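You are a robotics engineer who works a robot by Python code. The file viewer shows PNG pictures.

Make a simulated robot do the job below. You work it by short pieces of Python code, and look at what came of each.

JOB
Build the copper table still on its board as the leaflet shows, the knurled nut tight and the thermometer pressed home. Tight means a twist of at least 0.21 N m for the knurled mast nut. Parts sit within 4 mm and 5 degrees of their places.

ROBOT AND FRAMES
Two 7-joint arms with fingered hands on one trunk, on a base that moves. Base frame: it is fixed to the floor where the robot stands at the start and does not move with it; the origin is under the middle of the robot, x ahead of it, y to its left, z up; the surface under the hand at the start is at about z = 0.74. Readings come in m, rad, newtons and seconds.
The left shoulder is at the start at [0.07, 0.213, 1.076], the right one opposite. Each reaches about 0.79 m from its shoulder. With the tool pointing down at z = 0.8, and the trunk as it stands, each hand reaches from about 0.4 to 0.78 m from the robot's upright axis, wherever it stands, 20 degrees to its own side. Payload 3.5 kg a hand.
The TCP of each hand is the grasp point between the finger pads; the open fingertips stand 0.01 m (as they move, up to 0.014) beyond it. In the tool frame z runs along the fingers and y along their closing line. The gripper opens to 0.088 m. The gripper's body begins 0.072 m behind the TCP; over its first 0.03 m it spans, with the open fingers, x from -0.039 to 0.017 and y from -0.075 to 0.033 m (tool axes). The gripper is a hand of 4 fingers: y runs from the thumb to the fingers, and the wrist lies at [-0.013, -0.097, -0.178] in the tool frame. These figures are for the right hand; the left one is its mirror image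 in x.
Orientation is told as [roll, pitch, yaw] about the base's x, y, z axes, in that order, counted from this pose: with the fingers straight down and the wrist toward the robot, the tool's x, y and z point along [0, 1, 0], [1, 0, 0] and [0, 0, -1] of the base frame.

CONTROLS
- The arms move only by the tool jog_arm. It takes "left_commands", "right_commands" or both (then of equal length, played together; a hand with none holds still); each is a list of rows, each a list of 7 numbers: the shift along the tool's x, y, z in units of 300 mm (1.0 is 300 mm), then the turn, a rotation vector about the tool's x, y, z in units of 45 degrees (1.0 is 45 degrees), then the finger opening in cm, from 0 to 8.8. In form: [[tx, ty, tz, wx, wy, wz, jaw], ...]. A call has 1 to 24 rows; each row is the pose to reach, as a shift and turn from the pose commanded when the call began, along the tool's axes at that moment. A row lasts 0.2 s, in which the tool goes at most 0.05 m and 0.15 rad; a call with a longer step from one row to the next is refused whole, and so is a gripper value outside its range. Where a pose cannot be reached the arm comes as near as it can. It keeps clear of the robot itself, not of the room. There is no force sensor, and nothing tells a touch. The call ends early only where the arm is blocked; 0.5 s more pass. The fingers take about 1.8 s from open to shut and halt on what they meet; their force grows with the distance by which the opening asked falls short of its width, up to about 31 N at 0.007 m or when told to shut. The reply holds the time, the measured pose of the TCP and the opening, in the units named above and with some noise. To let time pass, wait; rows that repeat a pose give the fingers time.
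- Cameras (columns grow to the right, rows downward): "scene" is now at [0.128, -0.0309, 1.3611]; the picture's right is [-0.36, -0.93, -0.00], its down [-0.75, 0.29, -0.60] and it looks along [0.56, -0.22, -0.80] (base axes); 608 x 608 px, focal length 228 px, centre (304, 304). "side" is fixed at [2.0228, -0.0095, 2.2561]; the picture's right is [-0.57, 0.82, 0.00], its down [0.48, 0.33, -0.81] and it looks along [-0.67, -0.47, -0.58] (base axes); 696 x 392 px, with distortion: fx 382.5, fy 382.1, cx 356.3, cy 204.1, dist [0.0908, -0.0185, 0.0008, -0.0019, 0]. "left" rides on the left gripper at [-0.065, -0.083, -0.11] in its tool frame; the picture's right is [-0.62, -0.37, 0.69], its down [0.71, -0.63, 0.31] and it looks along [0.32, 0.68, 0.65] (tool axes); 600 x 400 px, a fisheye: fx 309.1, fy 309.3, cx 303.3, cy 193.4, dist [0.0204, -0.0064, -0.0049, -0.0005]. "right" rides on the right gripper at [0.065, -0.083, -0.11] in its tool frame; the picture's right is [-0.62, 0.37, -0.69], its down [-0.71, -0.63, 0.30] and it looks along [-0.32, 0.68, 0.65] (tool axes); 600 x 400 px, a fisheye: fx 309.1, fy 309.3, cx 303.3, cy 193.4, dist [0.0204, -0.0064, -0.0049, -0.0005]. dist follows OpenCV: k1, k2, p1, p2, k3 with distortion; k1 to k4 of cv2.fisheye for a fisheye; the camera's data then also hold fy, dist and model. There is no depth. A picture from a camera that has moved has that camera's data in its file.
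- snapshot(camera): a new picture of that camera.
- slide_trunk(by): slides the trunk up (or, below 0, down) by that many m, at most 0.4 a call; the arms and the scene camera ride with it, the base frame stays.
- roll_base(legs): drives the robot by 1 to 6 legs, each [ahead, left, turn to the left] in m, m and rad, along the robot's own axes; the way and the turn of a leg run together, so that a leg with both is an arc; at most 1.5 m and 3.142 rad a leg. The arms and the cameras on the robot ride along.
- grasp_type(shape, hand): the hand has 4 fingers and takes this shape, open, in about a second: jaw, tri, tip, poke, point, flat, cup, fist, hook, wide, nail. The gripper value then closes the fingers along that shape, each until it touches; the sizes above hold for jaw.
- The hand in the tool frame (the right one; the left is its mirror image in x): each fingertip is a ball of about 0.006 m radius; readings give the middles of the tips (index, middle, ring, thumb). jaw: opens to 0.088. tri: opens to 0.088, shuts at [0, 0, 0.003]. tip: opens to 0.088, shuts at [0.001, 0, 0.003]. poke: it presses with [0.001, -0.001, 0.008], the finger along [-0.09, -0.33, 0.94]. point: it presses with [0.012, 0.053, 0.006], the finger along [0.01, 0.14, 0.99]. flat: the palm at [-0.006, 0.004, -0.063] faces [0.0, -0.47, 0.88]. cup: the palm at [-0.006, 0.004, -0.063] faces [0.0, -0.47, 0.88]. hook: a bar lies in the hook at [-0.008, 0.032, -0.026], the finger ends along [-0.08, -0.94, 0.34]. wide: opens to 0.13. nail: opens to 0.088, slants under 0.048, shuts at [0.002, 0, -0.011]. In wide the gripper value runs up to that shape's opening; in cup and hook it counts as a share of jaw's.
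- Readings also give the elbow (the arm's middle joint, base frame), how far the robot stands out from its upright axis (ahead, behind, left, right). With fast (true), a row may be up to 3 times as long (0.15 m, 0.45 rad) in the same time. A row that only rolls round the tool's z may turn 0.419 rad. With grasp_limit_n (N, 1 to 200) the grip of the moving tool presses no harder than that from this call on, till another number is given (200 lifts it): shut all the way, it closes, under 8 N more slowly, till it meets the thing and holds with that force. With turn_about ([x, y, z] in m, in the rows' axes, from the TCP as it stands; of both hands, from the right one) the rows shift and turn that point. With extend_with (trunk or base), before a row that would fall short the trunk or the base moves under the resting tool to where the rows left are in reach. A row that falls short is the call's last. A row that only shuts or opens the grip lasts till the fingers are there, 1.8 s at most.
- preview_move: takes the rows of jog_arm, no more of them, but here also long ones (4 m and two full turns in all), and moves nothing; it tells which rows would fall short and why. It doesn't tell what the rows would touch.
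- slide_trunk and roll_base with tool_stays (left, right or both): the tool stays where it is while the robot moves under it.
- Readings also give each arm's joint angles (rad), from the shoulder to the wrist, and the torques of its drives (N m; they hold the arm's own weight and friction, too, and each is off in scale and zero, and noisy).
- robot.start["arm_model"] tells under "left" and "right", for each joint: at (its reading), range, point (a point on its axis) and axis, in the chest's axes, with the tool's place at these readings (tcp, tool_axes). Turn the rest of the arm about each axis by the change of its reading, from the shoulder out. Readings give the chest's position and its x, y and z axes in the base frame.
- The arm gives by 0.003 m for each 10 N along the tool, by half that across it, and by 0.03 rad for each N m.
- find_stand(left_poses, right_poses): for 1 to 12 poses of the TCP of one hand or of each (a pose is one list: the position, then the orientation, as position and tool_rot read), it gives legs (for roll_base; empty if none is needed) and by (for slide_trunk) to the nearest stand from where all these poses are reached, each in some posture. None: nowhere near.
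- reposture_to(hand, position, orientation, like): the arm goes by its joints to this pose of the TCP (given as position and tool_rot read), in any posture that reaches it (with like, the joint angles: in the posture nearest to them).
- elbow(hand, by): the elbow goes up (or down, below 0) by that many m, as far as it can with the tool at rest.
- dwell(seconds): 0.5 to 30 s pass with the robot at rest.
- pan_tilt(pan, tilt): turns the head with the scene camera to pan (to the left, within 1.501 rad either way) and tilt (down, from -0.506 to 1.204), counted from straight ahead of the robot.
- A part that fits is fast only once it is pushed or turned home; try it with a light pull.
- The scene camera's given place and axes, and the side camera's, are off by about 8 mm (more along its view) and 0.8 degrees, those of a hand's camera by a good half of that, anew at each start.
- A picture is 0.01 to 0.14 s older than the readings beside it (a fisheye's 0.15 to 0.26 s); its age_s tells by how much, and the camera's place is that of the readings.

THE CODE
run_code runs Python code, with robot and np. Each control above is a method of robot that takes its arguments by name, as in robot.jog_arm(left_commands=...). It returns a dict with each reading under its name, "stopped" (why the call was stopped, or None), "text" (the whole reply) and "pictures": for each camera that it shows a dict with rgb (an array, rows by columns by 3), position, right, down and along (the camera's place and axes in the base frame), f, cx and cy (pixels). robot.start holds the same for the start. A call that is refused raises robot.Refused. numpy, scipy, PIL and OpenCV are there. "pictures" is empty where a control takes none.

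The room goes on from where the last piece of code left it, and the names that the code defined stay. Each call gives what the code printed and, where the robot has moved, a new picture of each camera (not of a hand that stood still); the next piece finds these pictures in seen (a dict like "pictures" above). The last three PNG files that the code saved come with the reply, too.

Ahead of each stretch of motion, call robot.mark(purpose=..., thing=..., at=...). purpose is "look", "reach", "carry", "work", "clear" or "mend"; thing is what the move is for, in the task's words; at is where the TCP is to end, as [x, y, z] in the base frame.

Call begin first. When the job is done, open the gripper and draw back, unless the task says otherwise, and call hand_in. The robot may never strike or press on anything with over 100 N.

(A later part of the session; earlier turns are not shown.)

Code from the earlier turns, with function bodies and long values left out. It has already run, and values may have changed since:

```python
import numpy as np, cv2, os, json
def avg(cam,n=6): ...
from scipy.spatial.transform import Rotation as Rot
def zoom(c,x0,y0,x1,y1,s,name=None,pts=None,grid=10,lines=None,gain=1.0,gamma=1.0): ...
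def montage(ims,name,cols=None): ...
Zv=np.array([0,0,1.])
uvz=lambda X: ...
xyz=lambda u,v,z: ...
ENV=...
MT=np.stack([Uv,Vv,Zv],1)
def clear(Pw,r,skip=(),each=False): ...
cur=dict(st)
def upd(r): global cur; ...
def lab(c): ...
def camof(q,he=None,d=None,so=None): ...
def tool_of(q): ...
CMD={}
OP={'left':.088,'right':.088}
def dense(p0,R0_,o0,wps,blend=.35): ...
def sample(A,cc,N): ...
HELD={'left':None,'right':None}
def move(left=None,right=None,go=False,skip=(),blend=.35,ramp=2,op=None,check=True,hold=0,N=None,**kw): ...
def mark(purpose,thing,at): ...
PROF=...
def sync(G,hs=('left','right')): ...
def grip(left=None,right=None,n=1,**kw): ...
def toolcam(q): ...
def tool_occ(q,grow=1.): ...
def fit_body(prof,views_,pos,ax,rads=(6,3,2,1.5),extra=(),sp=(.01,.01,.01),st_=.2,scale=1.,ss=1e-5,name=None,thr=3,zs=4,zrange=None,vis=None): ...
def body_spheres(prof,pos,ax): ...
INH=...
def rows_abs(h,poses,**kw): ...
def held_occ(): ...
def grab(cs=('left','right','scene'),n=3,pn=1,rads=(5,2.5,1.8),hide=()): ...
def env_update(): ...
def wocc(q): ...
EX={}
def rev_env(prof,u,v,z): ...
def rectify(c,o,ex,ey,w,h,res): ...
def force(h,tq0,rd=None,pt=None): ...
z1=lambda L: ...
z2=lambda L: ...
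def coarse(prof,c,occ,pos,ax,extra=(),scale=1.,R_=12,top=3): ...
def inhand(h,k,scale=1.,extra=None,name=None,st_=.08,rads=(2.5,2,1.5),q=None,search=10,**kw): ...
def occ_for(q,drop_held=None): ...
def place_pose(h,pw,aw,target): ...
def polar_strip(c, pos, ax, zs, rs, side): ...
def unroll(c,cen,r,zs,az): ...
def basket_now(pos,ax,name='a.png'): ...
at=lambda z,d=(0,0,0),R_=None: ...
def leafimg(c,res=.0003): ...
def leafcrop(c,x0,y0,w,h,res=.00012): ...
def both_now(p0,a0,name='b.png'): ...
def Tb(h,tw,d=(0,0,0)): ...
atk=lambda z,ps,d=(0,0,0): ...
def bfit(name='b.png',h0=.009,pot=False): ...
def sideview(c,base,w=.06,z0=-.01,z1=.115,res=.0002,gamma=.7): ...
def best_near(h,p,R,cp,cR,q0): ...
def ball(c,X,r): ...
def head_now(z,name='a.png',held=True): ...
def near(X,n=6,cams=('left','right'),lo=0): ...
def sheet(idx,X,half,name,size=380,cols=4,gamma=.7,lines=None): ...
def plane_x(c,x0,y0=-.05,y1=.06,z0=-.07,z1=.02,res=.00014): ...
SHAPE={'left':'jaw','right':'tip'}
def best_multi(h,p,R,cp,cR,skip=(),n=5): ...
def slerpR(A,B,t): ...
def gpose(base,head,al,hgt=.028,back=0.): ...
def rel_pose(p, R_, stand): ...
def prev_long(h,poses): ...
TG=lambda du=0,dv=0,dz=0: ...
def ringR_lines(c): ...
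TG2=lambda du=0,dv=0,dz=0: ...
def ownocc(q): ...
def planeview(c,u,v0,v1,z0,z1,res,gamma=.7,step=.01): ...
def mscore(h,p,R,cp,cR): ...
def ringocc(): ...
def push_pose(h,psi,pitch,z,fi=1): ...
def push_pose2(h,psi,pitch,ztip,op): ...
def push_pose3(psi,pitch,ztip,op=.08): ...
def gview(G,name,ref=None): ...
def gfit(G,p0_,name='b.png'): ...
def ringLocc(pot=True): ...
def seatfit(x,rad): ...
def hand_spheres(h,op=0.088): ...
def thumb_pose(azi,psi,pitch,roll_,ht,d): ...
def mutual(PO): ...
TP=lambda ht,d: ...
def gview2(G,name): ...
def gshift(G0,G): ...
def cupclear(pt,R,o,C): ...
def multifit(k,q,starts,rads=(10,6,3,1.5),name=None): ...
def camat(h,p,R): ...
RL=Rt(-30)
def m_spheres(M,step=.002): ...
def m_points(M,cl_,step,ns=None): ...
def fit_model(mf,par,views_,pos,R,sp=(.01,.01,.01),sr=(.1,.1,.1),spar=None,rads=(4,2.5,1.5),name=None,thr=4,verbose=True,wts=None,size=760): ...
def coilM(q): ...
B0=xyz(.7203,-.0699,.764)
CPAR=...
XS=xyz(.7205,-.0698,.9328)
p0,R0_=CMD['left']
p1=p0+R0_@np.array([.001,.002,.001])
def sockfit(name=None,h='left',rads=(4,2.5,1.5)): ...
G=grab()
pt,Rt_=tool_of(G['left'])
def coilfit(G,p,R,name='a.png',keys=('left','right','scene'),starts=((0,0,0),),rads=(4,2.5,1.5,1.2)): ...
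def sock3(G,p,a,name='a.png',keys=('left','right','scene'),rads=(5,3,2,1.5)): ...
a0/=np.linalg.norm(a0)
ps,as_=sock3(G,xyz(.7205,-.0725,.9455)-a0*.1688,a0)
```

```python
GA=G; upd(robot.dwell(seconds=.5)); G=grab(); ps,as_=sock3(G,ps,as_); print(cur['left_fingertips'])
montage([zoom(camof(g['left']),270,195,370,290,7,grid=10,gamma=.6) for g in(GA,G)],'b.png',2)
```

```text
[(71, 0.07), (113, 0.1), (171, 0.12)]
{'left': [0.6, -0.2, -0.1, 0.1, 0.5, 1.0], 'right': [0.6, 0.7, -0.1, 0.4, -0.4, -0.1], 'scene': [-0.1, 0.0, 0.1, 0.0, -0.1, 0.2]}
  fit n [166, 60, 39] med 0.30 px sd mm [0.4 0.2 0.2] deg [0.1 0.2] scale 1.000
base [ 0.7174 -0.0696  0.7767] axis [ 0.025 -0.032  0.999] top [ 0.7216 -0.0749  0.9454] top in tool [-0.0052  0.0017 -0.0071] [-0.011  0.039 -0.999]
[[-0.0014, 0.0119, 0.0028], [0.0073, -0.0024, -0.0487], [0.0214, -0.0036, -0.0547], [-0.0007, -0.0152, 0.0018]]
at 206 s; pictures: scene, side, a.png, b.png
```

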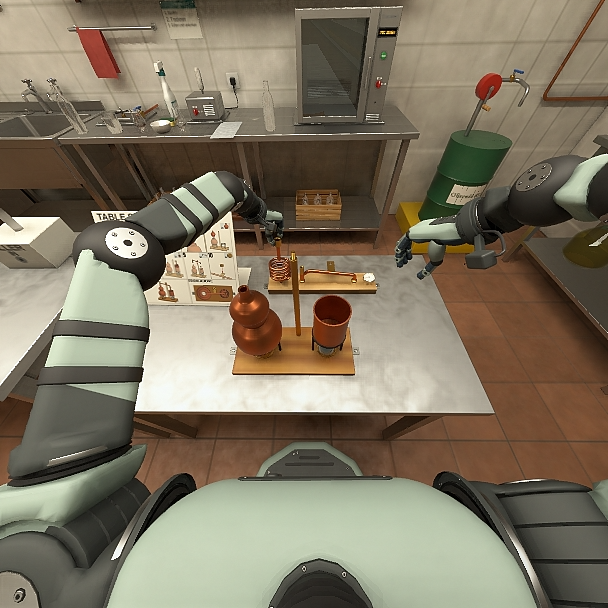

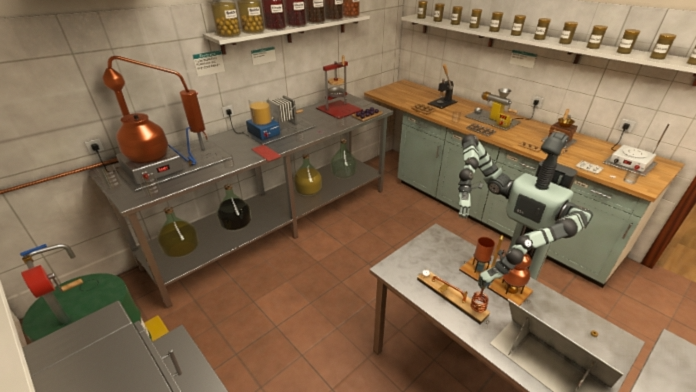

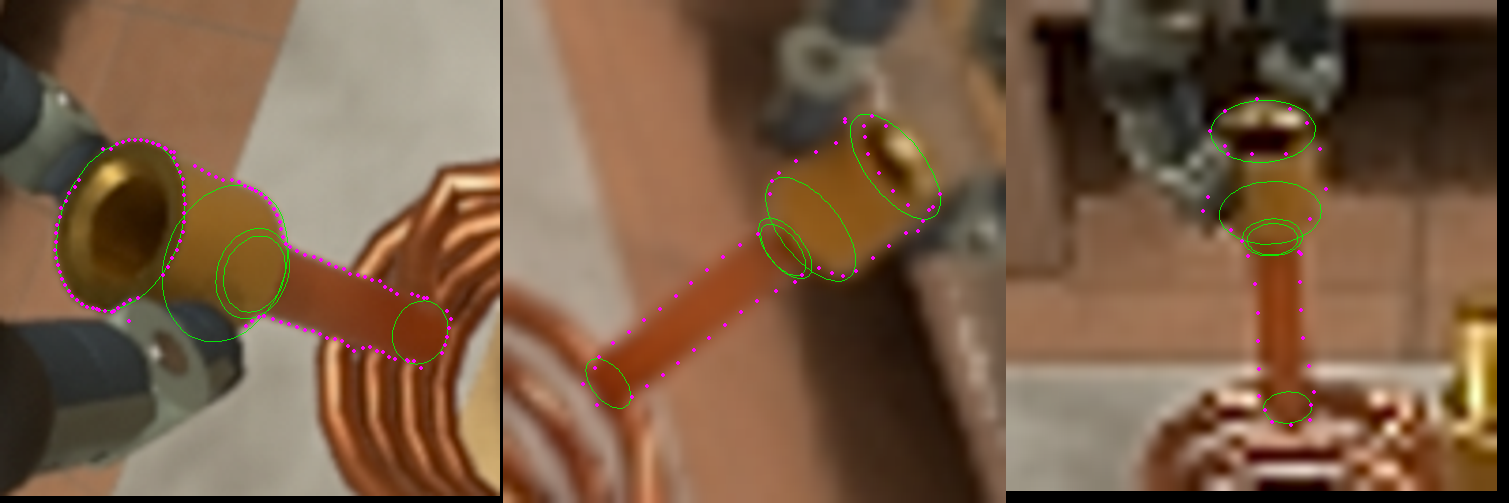

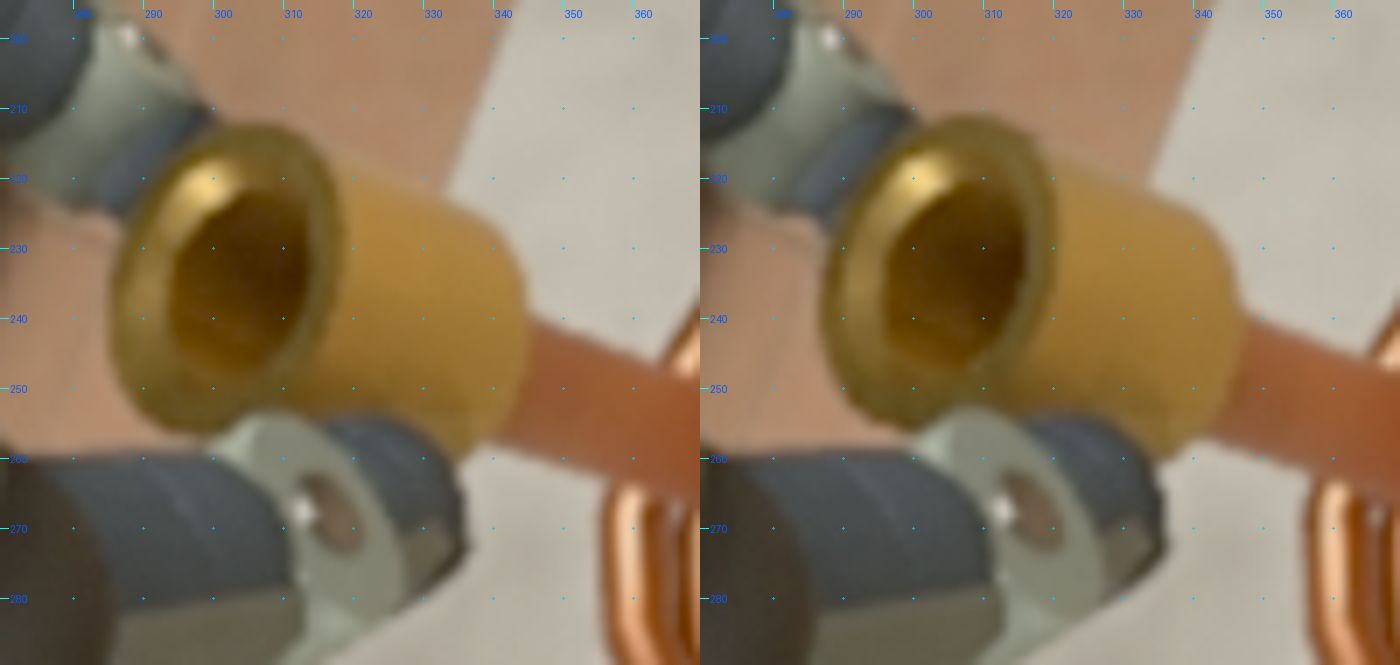

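```python
sync(G,('left',)); p0,R0_=CMD['left']
mark('mend','coil',XS-Zv*.030)
d=xyz(-.0012,.0055,-.0128)
r=rows_abs('left',[(p0+d*.55,R0_,0),(p0+d,R0_,0),(p0+d,R0_,0)])
r=grip(left=.045)
r=move(left=[(p0+d+Zv*.02-xyz(.0012,.005,0),RL,.06,.6)],go=True,skip=('coil',))
upd(robot.grasp_type(shape='tri',hand='left')); SHAPE['left']='tri'; OP['left']=.088; print(cur['left_gripper_width'],cur['left_fingertips'])
G=grab(); sync(G,('left',)); ps,as_=sock3(G,B0,Zv)
```

```text
sync left [-0.2 -0.1 -0.5] [ 3. -3.  2.]
left at [ 0.7215 -0.0641  0.9255] read-cmd [-0.  -0.9  2.4] [-2.  2. -1.] w 0.0167 tq [19.03, -0.21, 3.43, -4.65, -0.79, 0.11, 0.16] t 206.6
left w 0.044 [[-0.0018, 0.0273, 0.0031], [0.0068, -0.0035, -0.0397], [0.0207, -0.0065, -0.0474], [-0.0005, -0.0289, 0.0018]] [-0.1 -0.5  2.5] t 208.2
[]
left 3 rows; hand (0.087, 'mast', 2) arm (0.105, 'head', 0) held (9.0,) ikerr 0.0000 margin 0.55 [ 1.99  0.15  0.82  0.84  0.58 -0.53 -1.  ]
left at [ 0.7203 -0.0691  0.9455] read-cmd mm [-1.6  0.2  0.5] mrad [ 1. 10.  2.] w 0.0575 t 209.3
NOTE ["left joints allow a turn about the tool's z of: [0.524, -0.873]"]
0.0856 [[-0.0069, 0.0487, 0.0039], [0.0079, 0.0448, 0.0025], [0.0207, -0.0065, -0.0474], [0.0002, -0.0501, 0.001]]
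[(72, 0.06), (113, 0.1), (169, 0.13)]
{'left': [-0.4, 0.7, 0.4, -0.5, 0.0, 0.6], 'right': [0.6, 0.6, -0.2, 0.4, -0.4, -0.2], 'scene': [-0.1, 0.1, -0.0, 0.0, -0.1, 0.0]}
sync left [-1.1 -0.7 -0.4] [3. 7. 2.]
  fit n [173, 65, 34] med 0.26 px sd mm [0.7 0.3 0.2] deg [0.1 0.2] scale 1.000
base [ 0.7185 -0.0694  0.7635] axis [0.008 0.002 1.   ] top [ 0.7198 -0.0691  0.9323] top in tool [0.0008 0.0003 0.0127] [ 0.005 -0.002 -1.   ]
at 210 s; pictures: scene, left, side, a.png
```

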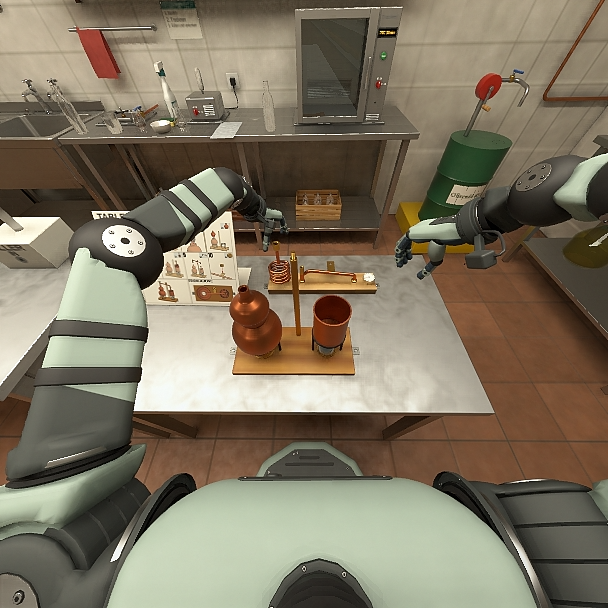

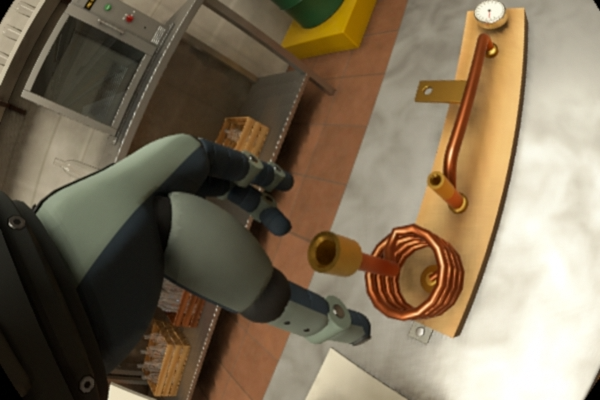

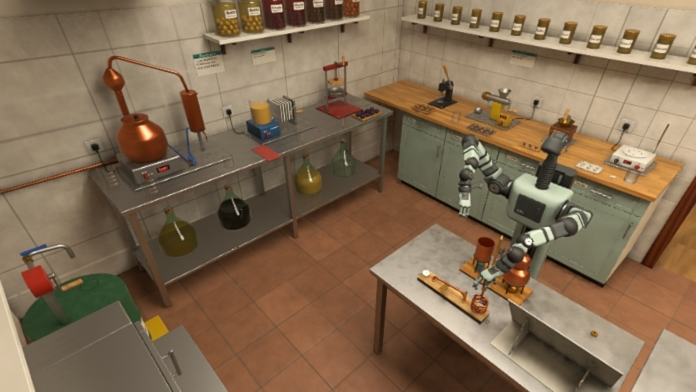

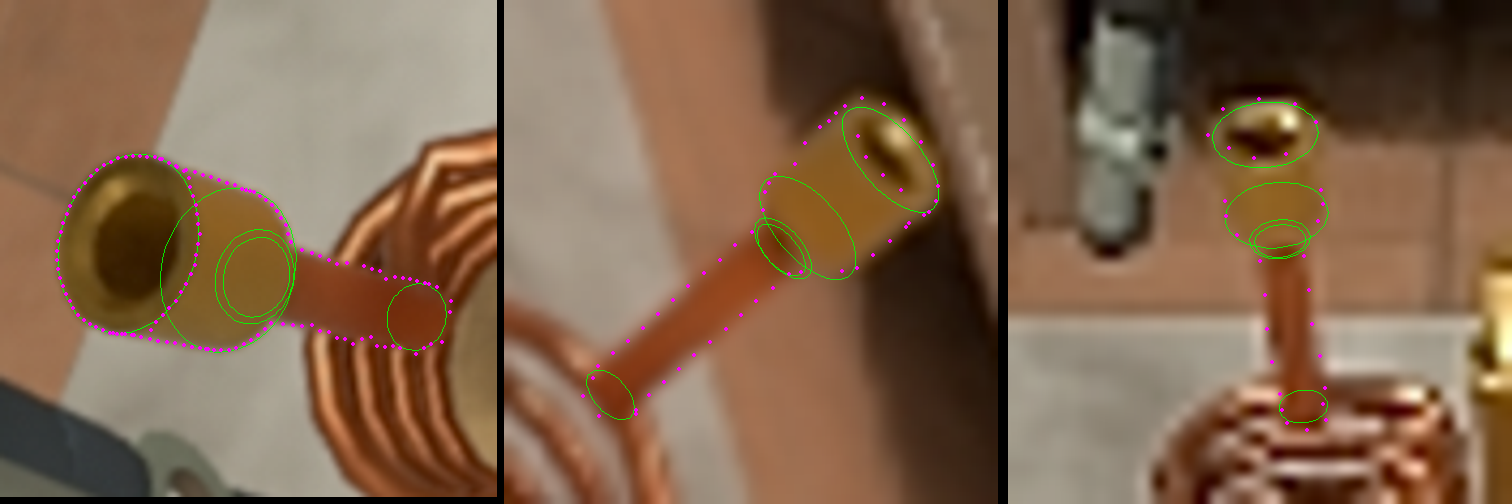

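```python
XS=xyz(.7199,-.0693,.9325); gl=XS-Zv*.0305-RL@np.array([.0004,.001,0])
mark('reach','coil',gl)
r=move(left=[(gl+Zv*.02,RL,.052,.5),(gl,RL,.034,.3)],go=True,skip=('coil',),hold=1)
q={'cam':'left','raw':avg('left',3),'rd':dict(cur)}; print(cur['left_fingertips'])
G=grab(); ps,as_=sock3(G,ps,as_)
```

```text
left 8 rows; hand (0.076, 'pipe', 6) arm (0.087, 'head', 6) held (9.0,) ikerr 0.0000 margin 0.54 [ 1.92  0.17  0.83  0.89  0.53 -0.44 -1.  ]
left at [ 0.7188 -0.0691  0.902 ] read-cmd mm [ 1.5 -1.8  1.3] mrad [-6. -1.  0.] w 0.0353 t 212.3
NOTE ["left joints allow a turn about the tool's z of: [0.524, -1.047]"]
[[-0.0066, 0.0234, 0.0033], [0.0087, 0.023, 0.0031], [0.0207, -0.0065, -0.0474], [-0.0006, -0.0241, 0.0022]]
[(72, 0.07), (112, 0.1), (168, 0.13)]
{'left': [-0.1, 1.5, -1.3, -0.2, 0.3, 0.3], 'right': [0.6, 0.7, -0.2, 0.4, -0.4, -0.2], 'scene': [-0.1, 0.1, -0.0, 0.1, -0.1, 0.0]}
  fit n [128, 61, 29] med 0.30 px sd mm [0.5 0.2 0.2] deg [0.1 0.2] scale 1.000
base [ 0.7165 -0.07    0.7646] axis [0.016 0.003 1.   ] top [ 0.7192 -0.0694  0.9334] top in tool [-0.0002 -0.0001 -0.0306] [ 0.008  0.015 -1.   ]
at 212 s; pictures: scene, left, side, a.png
```

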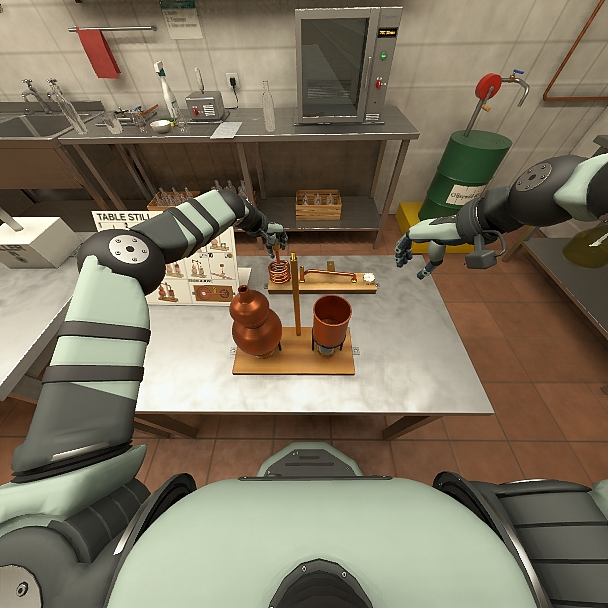

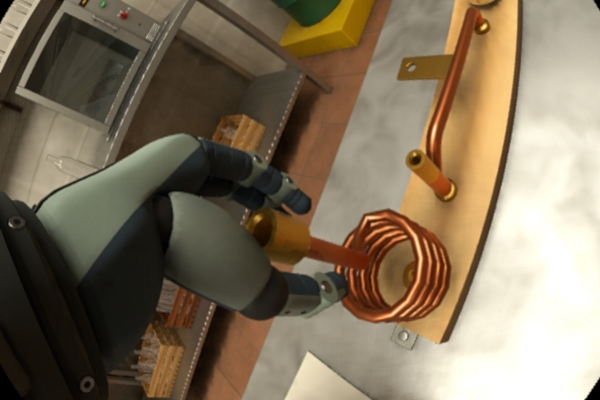

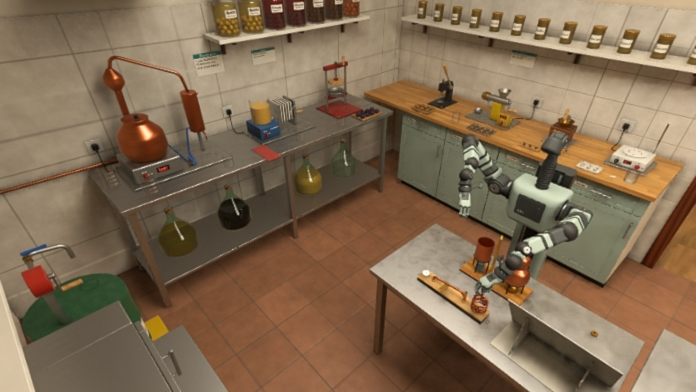

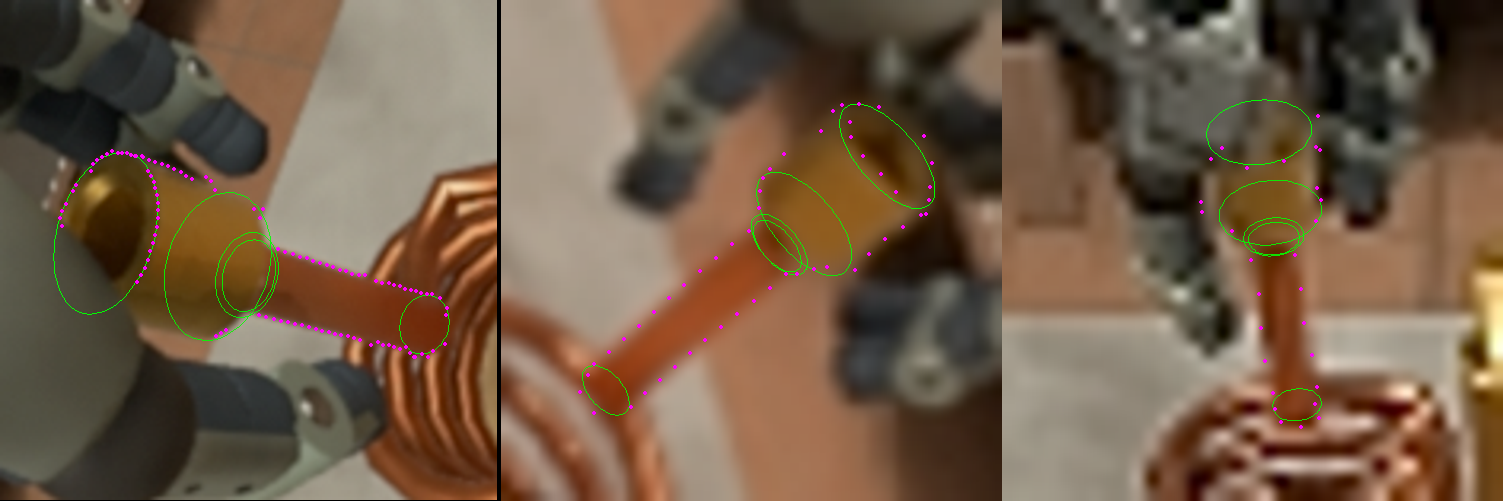

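```python
GA=G; sync(G,('left',)); p0,R0_=CMD['left']
r=grip(left=0,grasp_limit_n=10); im0=avg('left',2)
mark('carry','coil',xyz(.46,-.2198,.991))
r=move(left=[(p0+Zv*.015,R0_,0,.15)],go=True,skip=('coil',),hold=2,op=.01)
G=grab(); ps,as_=sock3(G,ps+Zv*.015,as_); print(cur['left_fingertips'])
montage([zoom(c,230,170,470,340,3.1,grid=20,gamma=.7) for c in(im0,camof(G['left']))],'b.png',2)
```

```text
sync left [ 0.6 -0.3  0.7] [-4. -1.  2.]
left w 0.0041 [[-0.0072, 0.0062, 0.0043], [0.0085, 0.0038, 0.0028], [0.0211, -0.0063, -0.0504], [-0.0015, -0.0099, 0.0026]] [ 1.  -1.6  0.1] t 214.4
[]
left 7 rows; hand (0.08, 'pipe', 0) arm (0.089, 'head', 0) held (9.0,) ikerr 0.0000 margin 0.57 [ 1.95  0.17  0.82  0.89  0.54 -0.47 -0.99]
left at [ 0.7194 -0.0694  0.9177] read-cmd mm [ 0.5 -1.   0.1] mrad [-0. -1. -2.] w 0.0039 t 215.9
NOTE ["left joints allow a turn about the tool's z of: [0.524, -1.047]"]
[(76, 0.06), (115, 0.09), (171, 0.12)]
{'left': [-0.1, 0.6, -0.0, -0.2, 0.3, 0.4], 'right': [0.6, 0.6, -0.2, 0.4, -0.3, -0.2], 'scene': [-0.1, -0.0, 0.0, -0.0, -0.1, 0.2]}
  fit n [110, 57, 33] med 0.38 px sd mm [0.6 0.2 0.3] deg [0.1 0.3] scale 1.000
base [ 0.7162 -0.0701  0.7786] axis [0.03  0.006 1.   ] top [ 0.7212 -0.0692  0.9473] top in tool [ 0.0002  0.002  -0.0304] [ 0.017  0.027 -0.999]
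[[-0.0071, 0.0059, 0.0034], [0.0085, 0.0038, 0.0028], [0.0204, -0.004, -0.0544], [-0.0015, -0.0099, 0.0026]]
at 216 s; pictures: scene, left, side, a.png, b.png
```

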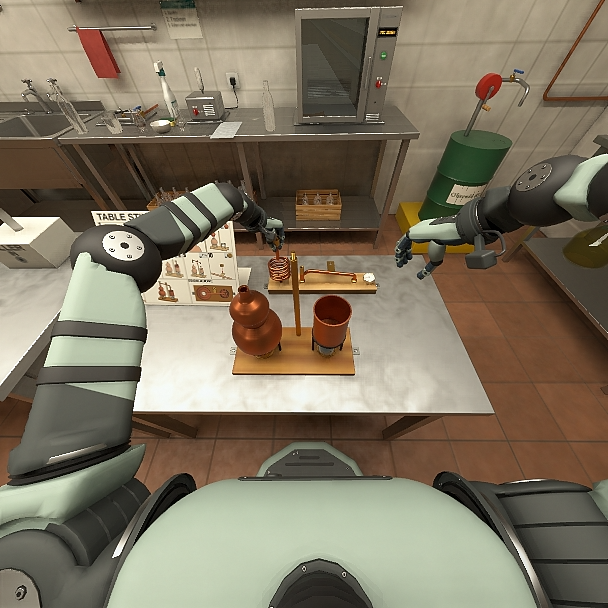

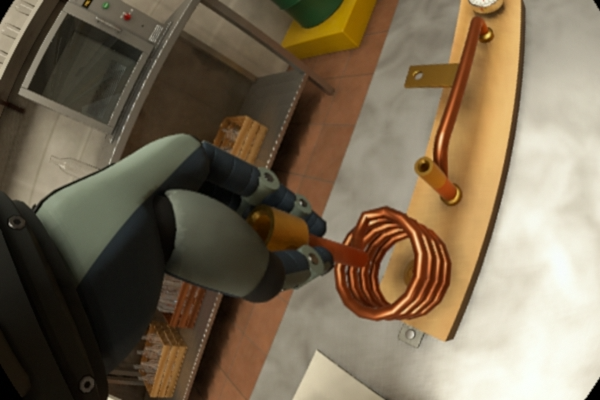

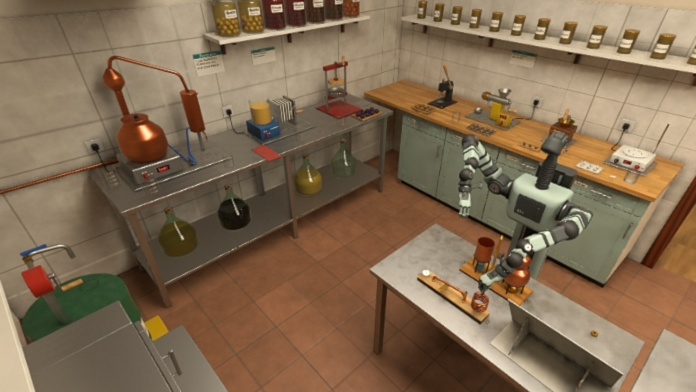

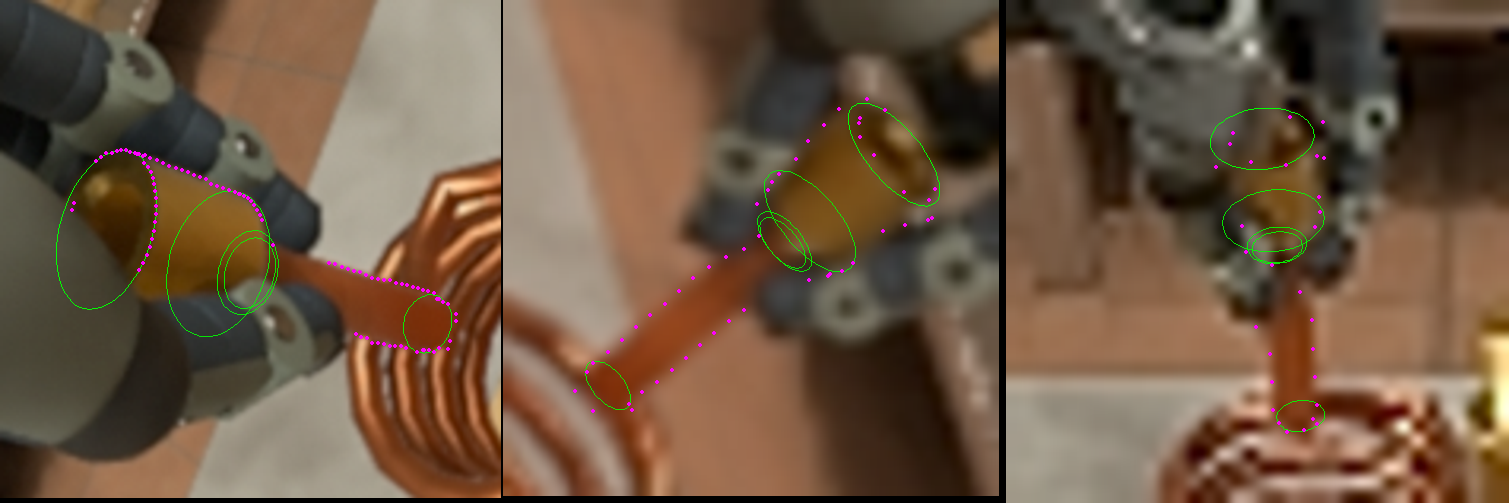

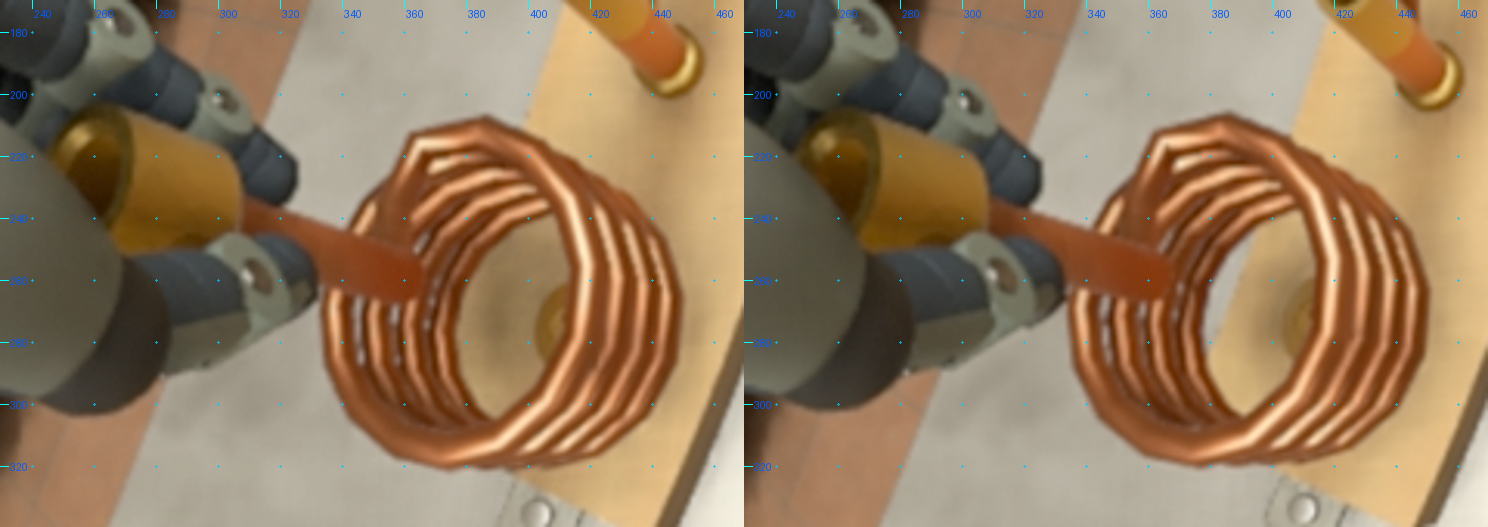

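```python
GA=G; sync(G,('left',)); p0,R0_=CMD['left']
INH['left']=(np.array([0,0.,.1385]),np.array([0,0,-1.]))
HELD['left']=body_spheres([(.005,-.027),(.005,0),(.012,0),(.0365,.01),(.0365,.088),(.006,.095),(.006,.12)],*INH['left']); ENV.pop('coil',None)
CC=xyz(.4600,-.2198,0); PH=CC+Zv*1.135
W=[(p0+Zv*.03,R0_,0,.35),(xyz(.67,-.15,1.07),RL,0,.7),(xyz(.575,-.225,1.14),RL,0,.7),(PH,RL,0,.6)]
PO=move(left=W,hold=2,op=.01,skip=('rack',)); print(mutual(PO))
print(prev_long('left',[(w[0],w[1]) for w in W]+[(CC+Zv*z,RL) for z in(1.08,1.03,.99)]))
```

```text
sync left [-0.   0.9 -0.9] [ 0. -2. -0.]
left 19 rows; hand (0.068, 'mast', 4) arm (0.099, 'head', 0) held (0.015, 'table', 0) ikerr 0.0000 margin 0.34 [ 2.63  0.17  1.32  1.64  1.03 -0.47 -0.4 ]
preview: every row is in reach
[0.26  0.258 0.252 0.234 0.216 0.202 0.186 0.172 0.157 0.146 0.121 0.095
 0.083 0.076 0.076 0.08  0.082 0.082 0.082]
every row is in reach
at 216 s; pictures: scene, side
```

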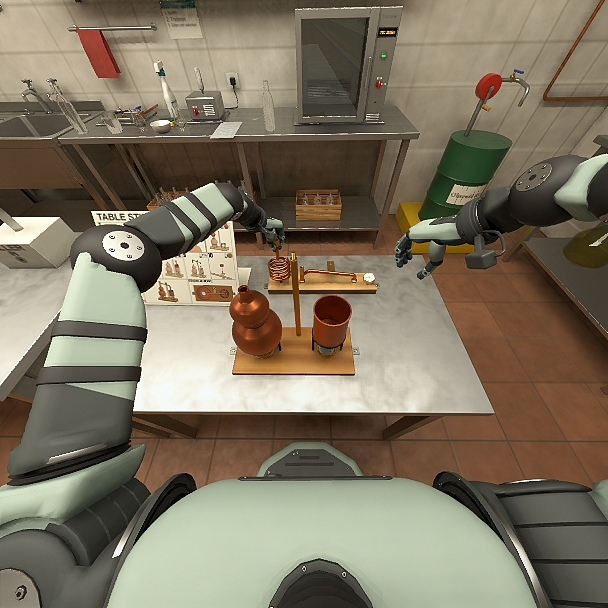

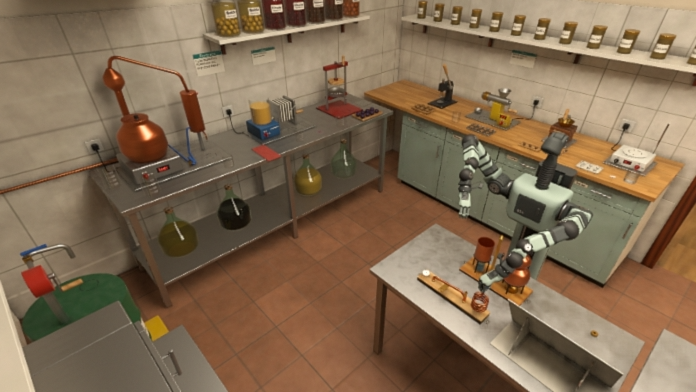

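```python
W=[(p0+Zv*.035,R0_,0,.35),(xyz(.67,-.15,1.07),RL,0,.7),(xyz(.575,-.225,1.14),RL,0,.7),(CC+xyz(.008,0,1.138),RL,0,.6),(CC+Zv*1.10,RL,0,.4)]
D=dense(*CMD['left'],0,W); PO=sample(*D,22)
print([ (round(float(x[0]),3),x[1]) for x in [clear(p+HELD['left'][:,:3]@R.T,HELD['left'][:,3],('rack','table')) for p,R,o in PO]])
r=move(left=W,hold=2,op=.01,skip=('rack','table'),go=True)
G=grab(); pt,Rt_=tool_of(G['left']); ps,as_=sock3(G,pt+Rt_@INH['left'][0],Rt_@INH['left'][1],keys=('left','scene')); print(cur['left_fingertips'])
montage([zoom(c,230,170,470,340,3.1,grid=20,gamma=.7) for c in(camof(GA['left']),camof(G['left']))],'b.png',2)
```

```text
[(0.031, 'pipe'), (0.031, 'pipe'), (0.031, 'pipe'), (0.03, 'pipe'), (0.024, 'pipe'), (0.023, 'pipe'), (0.032, 'pipe'), (0.044, 'pipe'), (0.069, 'pipe'), (0.097, 'pipe'), (0.088, 'mast'), (0.075, 'mast'), (0.068, 'mast'), (0.059, 'mast'), (0.037, 'cooler'), (0.023, 'cooler'), (0.027, 'cooler'), (0.031, 'cooler'), (0.032, 'cooler'), (0.027, 'cooler'), (0.023, 'cooler'), (0.021, 'cooler')]
left 21 rows; hand (0.069, 'mast', 4) arm (0.099, 'head', 0) held (0.018, 'pipe', 3) ikerr 0.0000 margin 0.35 [ 2.57  0.19  1.32  1.75  1.   -0.37 -0.34]
left at [ 0.46   -0.2198  1.1   ] read-cmd mm [-1.1 -0.4  1.4] mrad [-2.  4. -5.] w 0.0038 t 220.2
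NOTE ["left joints allow a turn about the tool's z of: [2.443, -0.873]"]
[(136, 0.08), (98, 0.1), (177, 0.1)]
{'left': [0.2, 0.1, 0.8, 0.6, 0.8, 0.1], 'right': [0.6, 0.5, -0.1, 0.3, -0.4, -0.4], 'scene': [-0.1, -0.1, -0.1, -0.1, -0.1, 0.2]}
  fit n [112, 39] med 0.34 px sd mm [0.4 0.3 0.4] deg [0.1 0.3] scale 1.000
base [ 0.4461 -0.2229  0.9631] axis [0.118 0.016 0.993] top [ 0.466  -0.2201  1.1307] top in tool [ 0.0027  0.0054 -0.0299] [ 0.07   0.095 -0.993]
[[-0.0071, 0.0059, 0.0034], [0.0085, 0.0038, 0.0028], [0.0204, -0.004, -0.0544], [-0.0001, -0.0098, 0.002]]
at 220 s; pictures: scene, left, side, a.png, b.png
```

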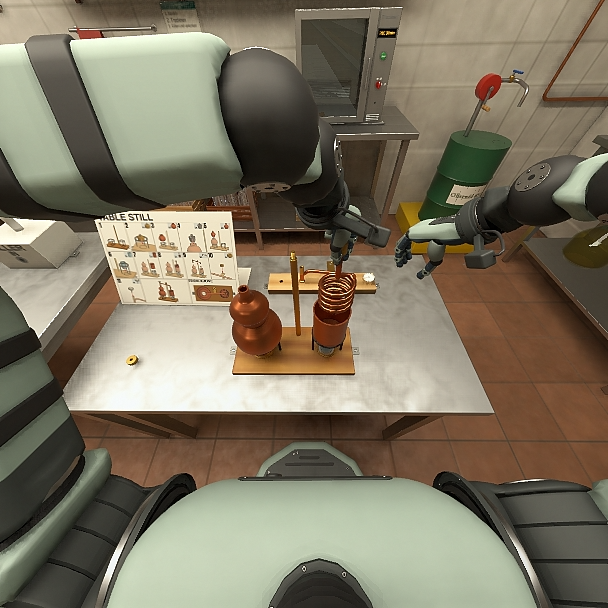

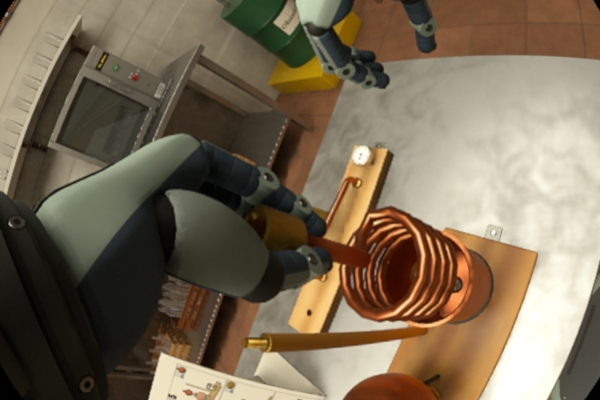

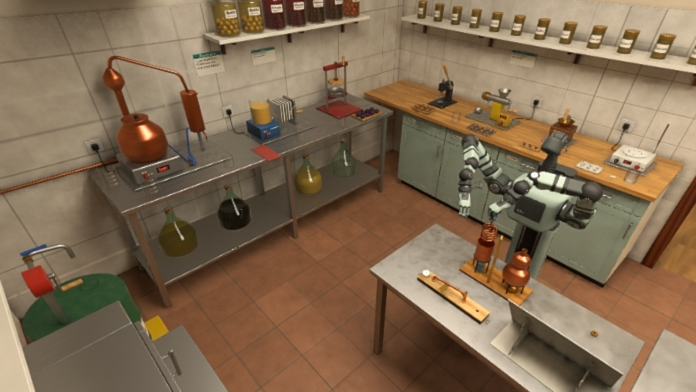

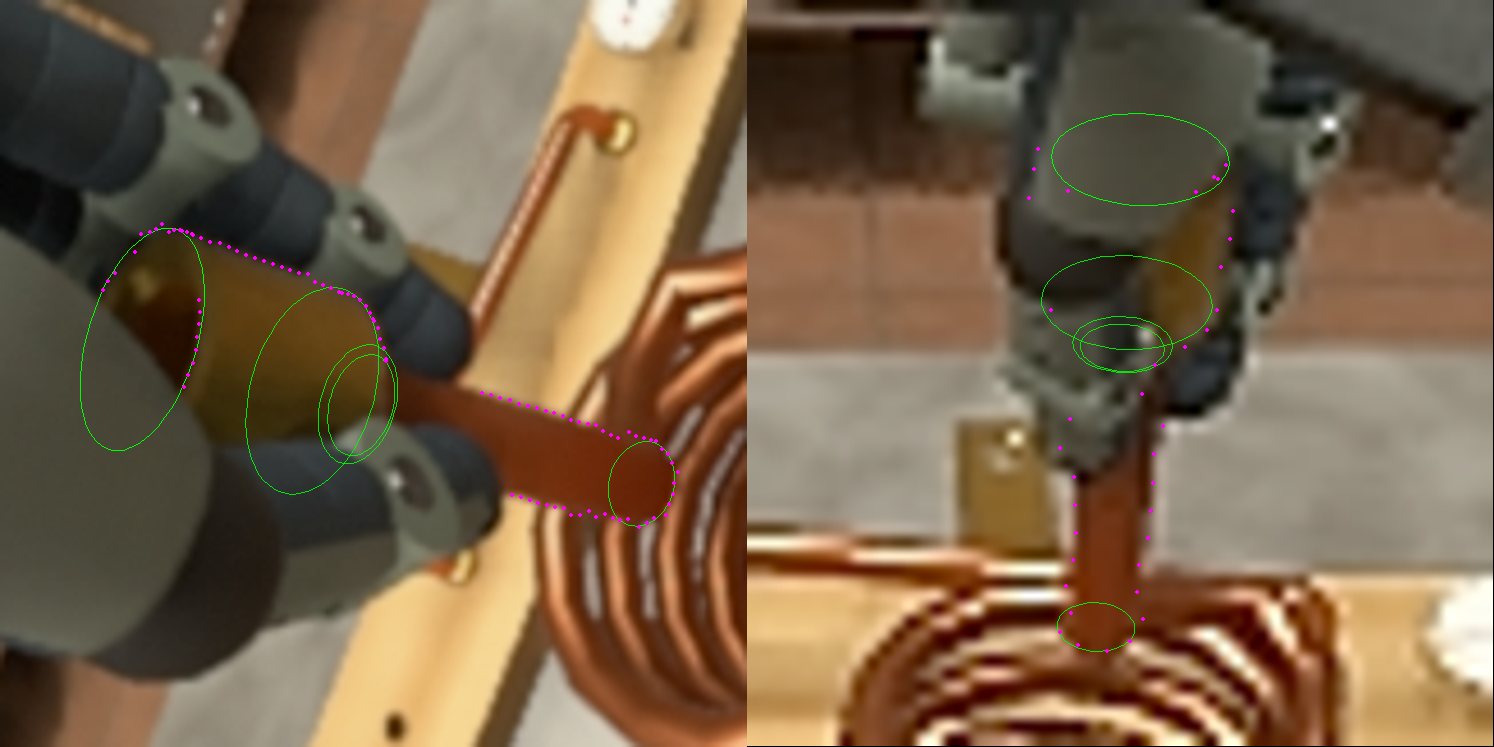

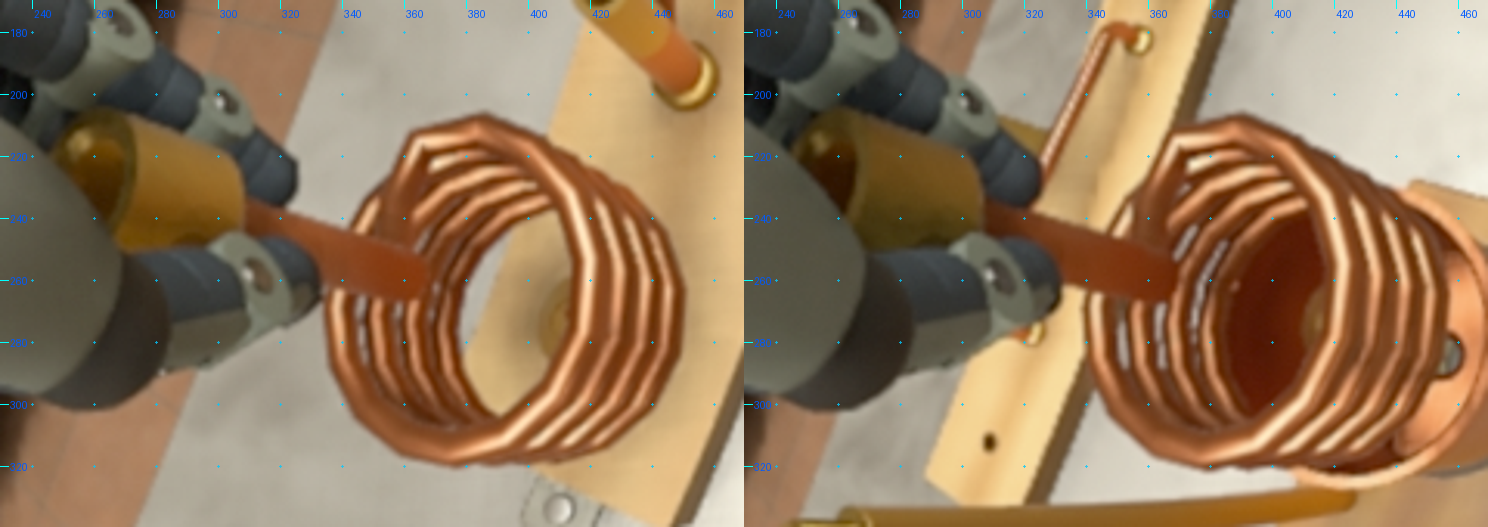

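```python
Bc=xyz(.46,-.2198,.9615)
montage([sideview(camof(G[k]),Bc,w=.06,z0=-.06,z1=.14,res=.00024) for k in('right','scene','left')],'a.png',3)
print([np.round(uvz(camof(G[k])['position']),3) for k in('right','scene','left')])
```

```text
[array([ 0.369, -0.368,  1.176]), array([ 0.156, -0.165,  1.365]), array([ 0.355, -0.231,  1.209])]
at 220 s; pictures: a.png
```

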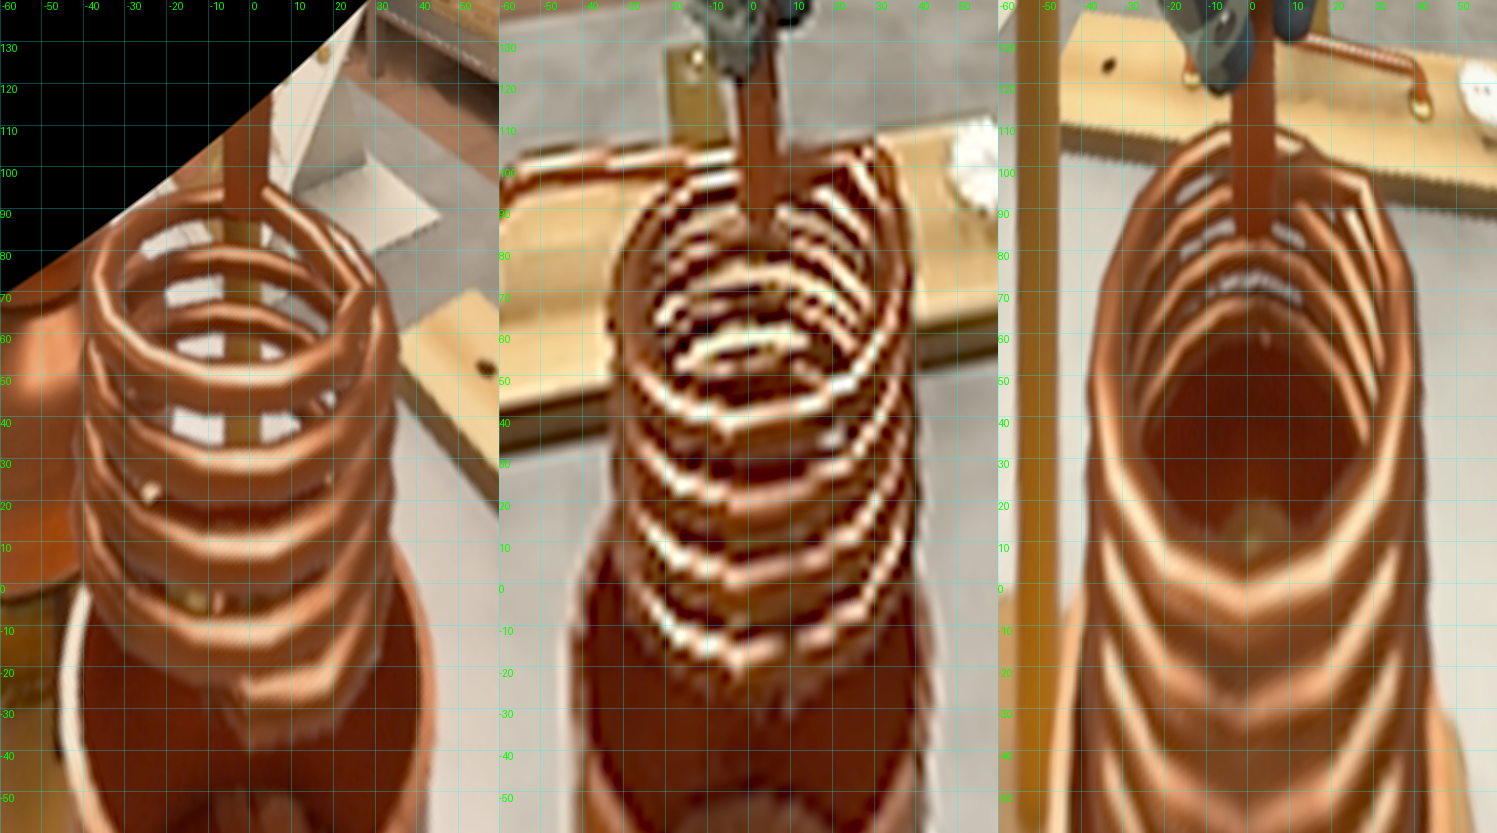

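```python
def R_from_axis(a,R=MT):
    a=a/np.linalg.norm(a); w=np.cross(R[:,2],a); return Rot.from_rotvec(w*np.arcsin(np.linalg.norm(w))/(np.linalg.norm(w)+1e-12)).as_matrix()@R
V=[(camof(G[k]),wocc(G[k]) if k=='left' else occ_for(G[k])) for k in('left','right','scene')]
best=[]
for zt,zb in((.081,.0135),(.083,.0145),(.082,.016),(.080,.015)):
    CP=[.033,.0036,zt,zb,-np.pi/3,.1688,.011,.008,0]
    o=fit_model(coilM,CP,V,Bc+xyz(-.0083,-.0025,0),R_from_axis(xyz(.067,.013,1)),sp=(.003,.003,.001),sr=(.02,.02,.03),spar=[.0003,.0003,.002,.002,0,0,0,0,0],rads=(2.5,1.8,1.2),verbose=False)
    best.append((fit_model.score,o)); print(fit_model.score,np.round(uvz(o[0]),4),np.round(uvz(o[1][:,2]),3),np.round(o[2][:4],4))
o=max(best,key=lambda x:x[0])[1]
o=fit_model(coilM,o[2],V,o[0],o[1],sp=(.003,.003,.001),sr=(.02,.02,.03),spar=[.0003,.0003,.002,.002,0,0,0,0,0],rads=(1.2,),name='a.png')
```

```text
758 [ 0.4516 -0.2232  0.9633] [0.063 0.018 0.998] [0.0331 0.0036 0.0797 0.0145]
750 [ 0.4522 -0.2226  0.9624] [0.058 0.015 0.998] [0.0334 0.0036 0.0812 0.0148]
783 [ 0.4521 -0.2226  0.9623] [0.059 0.014 0.998] [0.0336 0.0035 0.0811 0.0156]
738 [ 0.4518 -0.2232  0.9633] [0.061 0.018 0.998] [0.0331 0.0036 0.0794 0.0146]
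  fit n [505, 698, 276] good 817 med 0.44 px sd mm [0.1 0.1 0.2] deg [0.  0.1 0.2]
at 220 s; pictures: a.png
```

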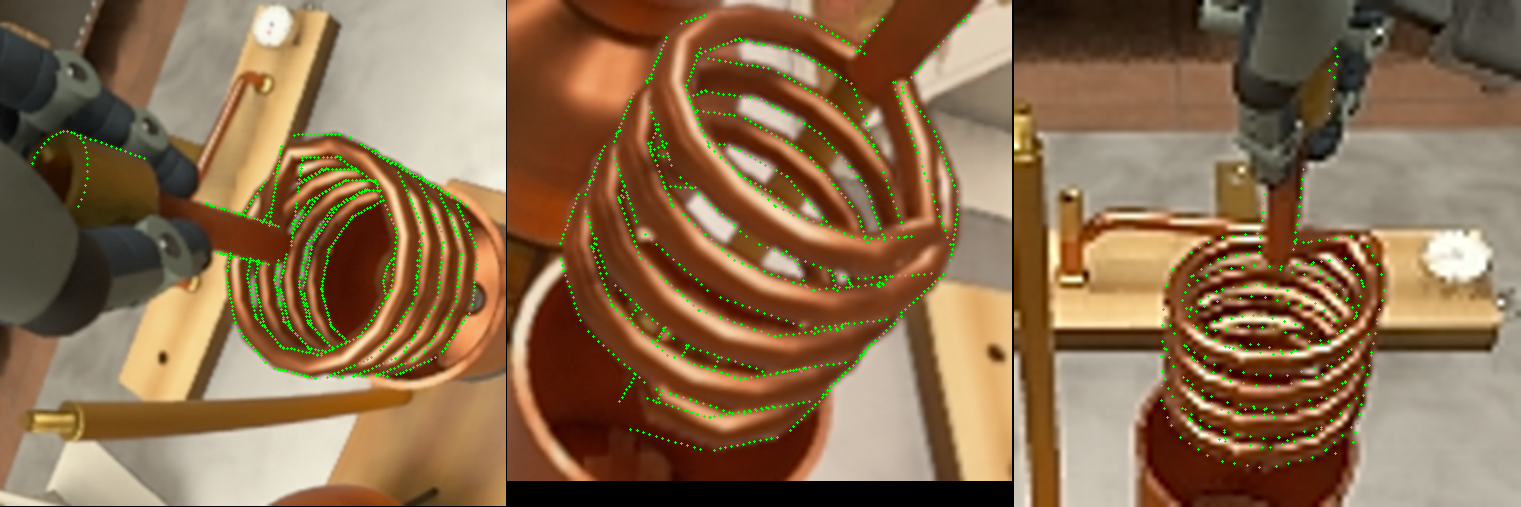

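```python
pc,Rc_,CPAR=o; sync(G,('left',)); CC=xyz(.4600,-.2198,0)
f=place_pose('left',pc,Rc_[:,2],CC+Zv*.953); P1=f()
r=move(left=[P1+(0,.2)],hold=2,op=.01,go=True,N=4)
def coilnow(p,a,name='a.png',keys=('left','right','scene')):
    global G
    G=grab(); V=[(camof(G[k]),wocc(G[k]) if k=='left' else occ_for(G[k])) for k in keys]; pt,Rt_=tool_of(G['left']); res=[]
    pin=pt+Rt_@np.array([0,0,0.]); 
    for du,dv in((0,0),(.025,0),(-.025,0),(0,.025),(0,-.025)):
        a_=a+xyz(du,dv,0); a_/=np.linalg.norm(a_); o=fit_model(coilM,CPAR,V,p+(a-a_)*.1385,R_from_axis(a_),sp=(.004,.004,.001),sr=(.03,.03,.03),rads=(2.5,1.8,1.2),verbose=False); res.append((fit_model.score,o))
    res.sort(key=lambda x:-x[0]); print([(int(s),np.round(uvz(o[0]),4).tolist()) for s,o in res]); p,R,_=res[0][1]
    p,R,_=fit_model(coilM,CPAR,V,p,R,sp=(.004,.004,.001),sr=(.03,.03,.03),rads=(1.2,),name=name)
    print('base',np.round(uvz(p),4),'axis',np.round(uvz(R[:,2]),3),'yaw %.1f'%np.degrees(np.arctan2(*uvz(R[:,0])[1::-1])),'in tool',np.round(Rt_.T@(p-pt),4),np.round(Rt_.T@R[:,2],3)); return p,R
pc,Rc_=coilnow(CC+Zv*.953,Zv)
```

```text
sync left [-0.1 -0.   0.8] [-3.  1. -2.]
left 6 rows; hand (0.078, 'mast', 3) arm (0.196, 'mast', 3) held (0.013, 'cooler', 3) ikerr 0.0000 margin 0.41 [ 2.55  0.2   1.35  1.81  1.03 -0.28 -0.33]
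left at [ 0.4597 -0.2191  1.0916] read-cmd mm [ 1.1 -1.   1.3] mrad [ 2.  1. -2.] w 0.0038 t 221.5
NOTE ["left joints allow a turn about the tool's z of: [2.618, -0.873]"]
[(134, 0.09), (95, 0.1), (175, 0.11)]
{'left': [-0.7, 0.4, 0.3, 0.4, 1.7, -0.6], 'right': [0.6, 0.5, -0.2, 0.5, -0.4, -0.3], 'scene': [-0.0, -0.1, -0.0, -0.1, -0.1, 0.2]}
[(847, [0.4599, -0.2208, 0.9529]), (845, [0.4595, -0.2221, 0.954]), (730, [0.4559, -0.2215, 0.9537]), (680, [0.4627, -0.2208, 0.9535]), (649, [0.4605, -0.2179, 0.9517])]
  fit n [498, 649, 271] good 852 med 0.39 px sd mm [0.1 0.1 0.1] deg [0.  0.  0.2]
base [ 0.4599 -0.2209  0.953 ] axis [0.006 0.008 1.   ] yaw -1.7 in tool [-0.0069 -0.0053  0.1385] [ 0.047  0.043 -0.998]
at 222 s; pictures: scene, left, side, a.png
```

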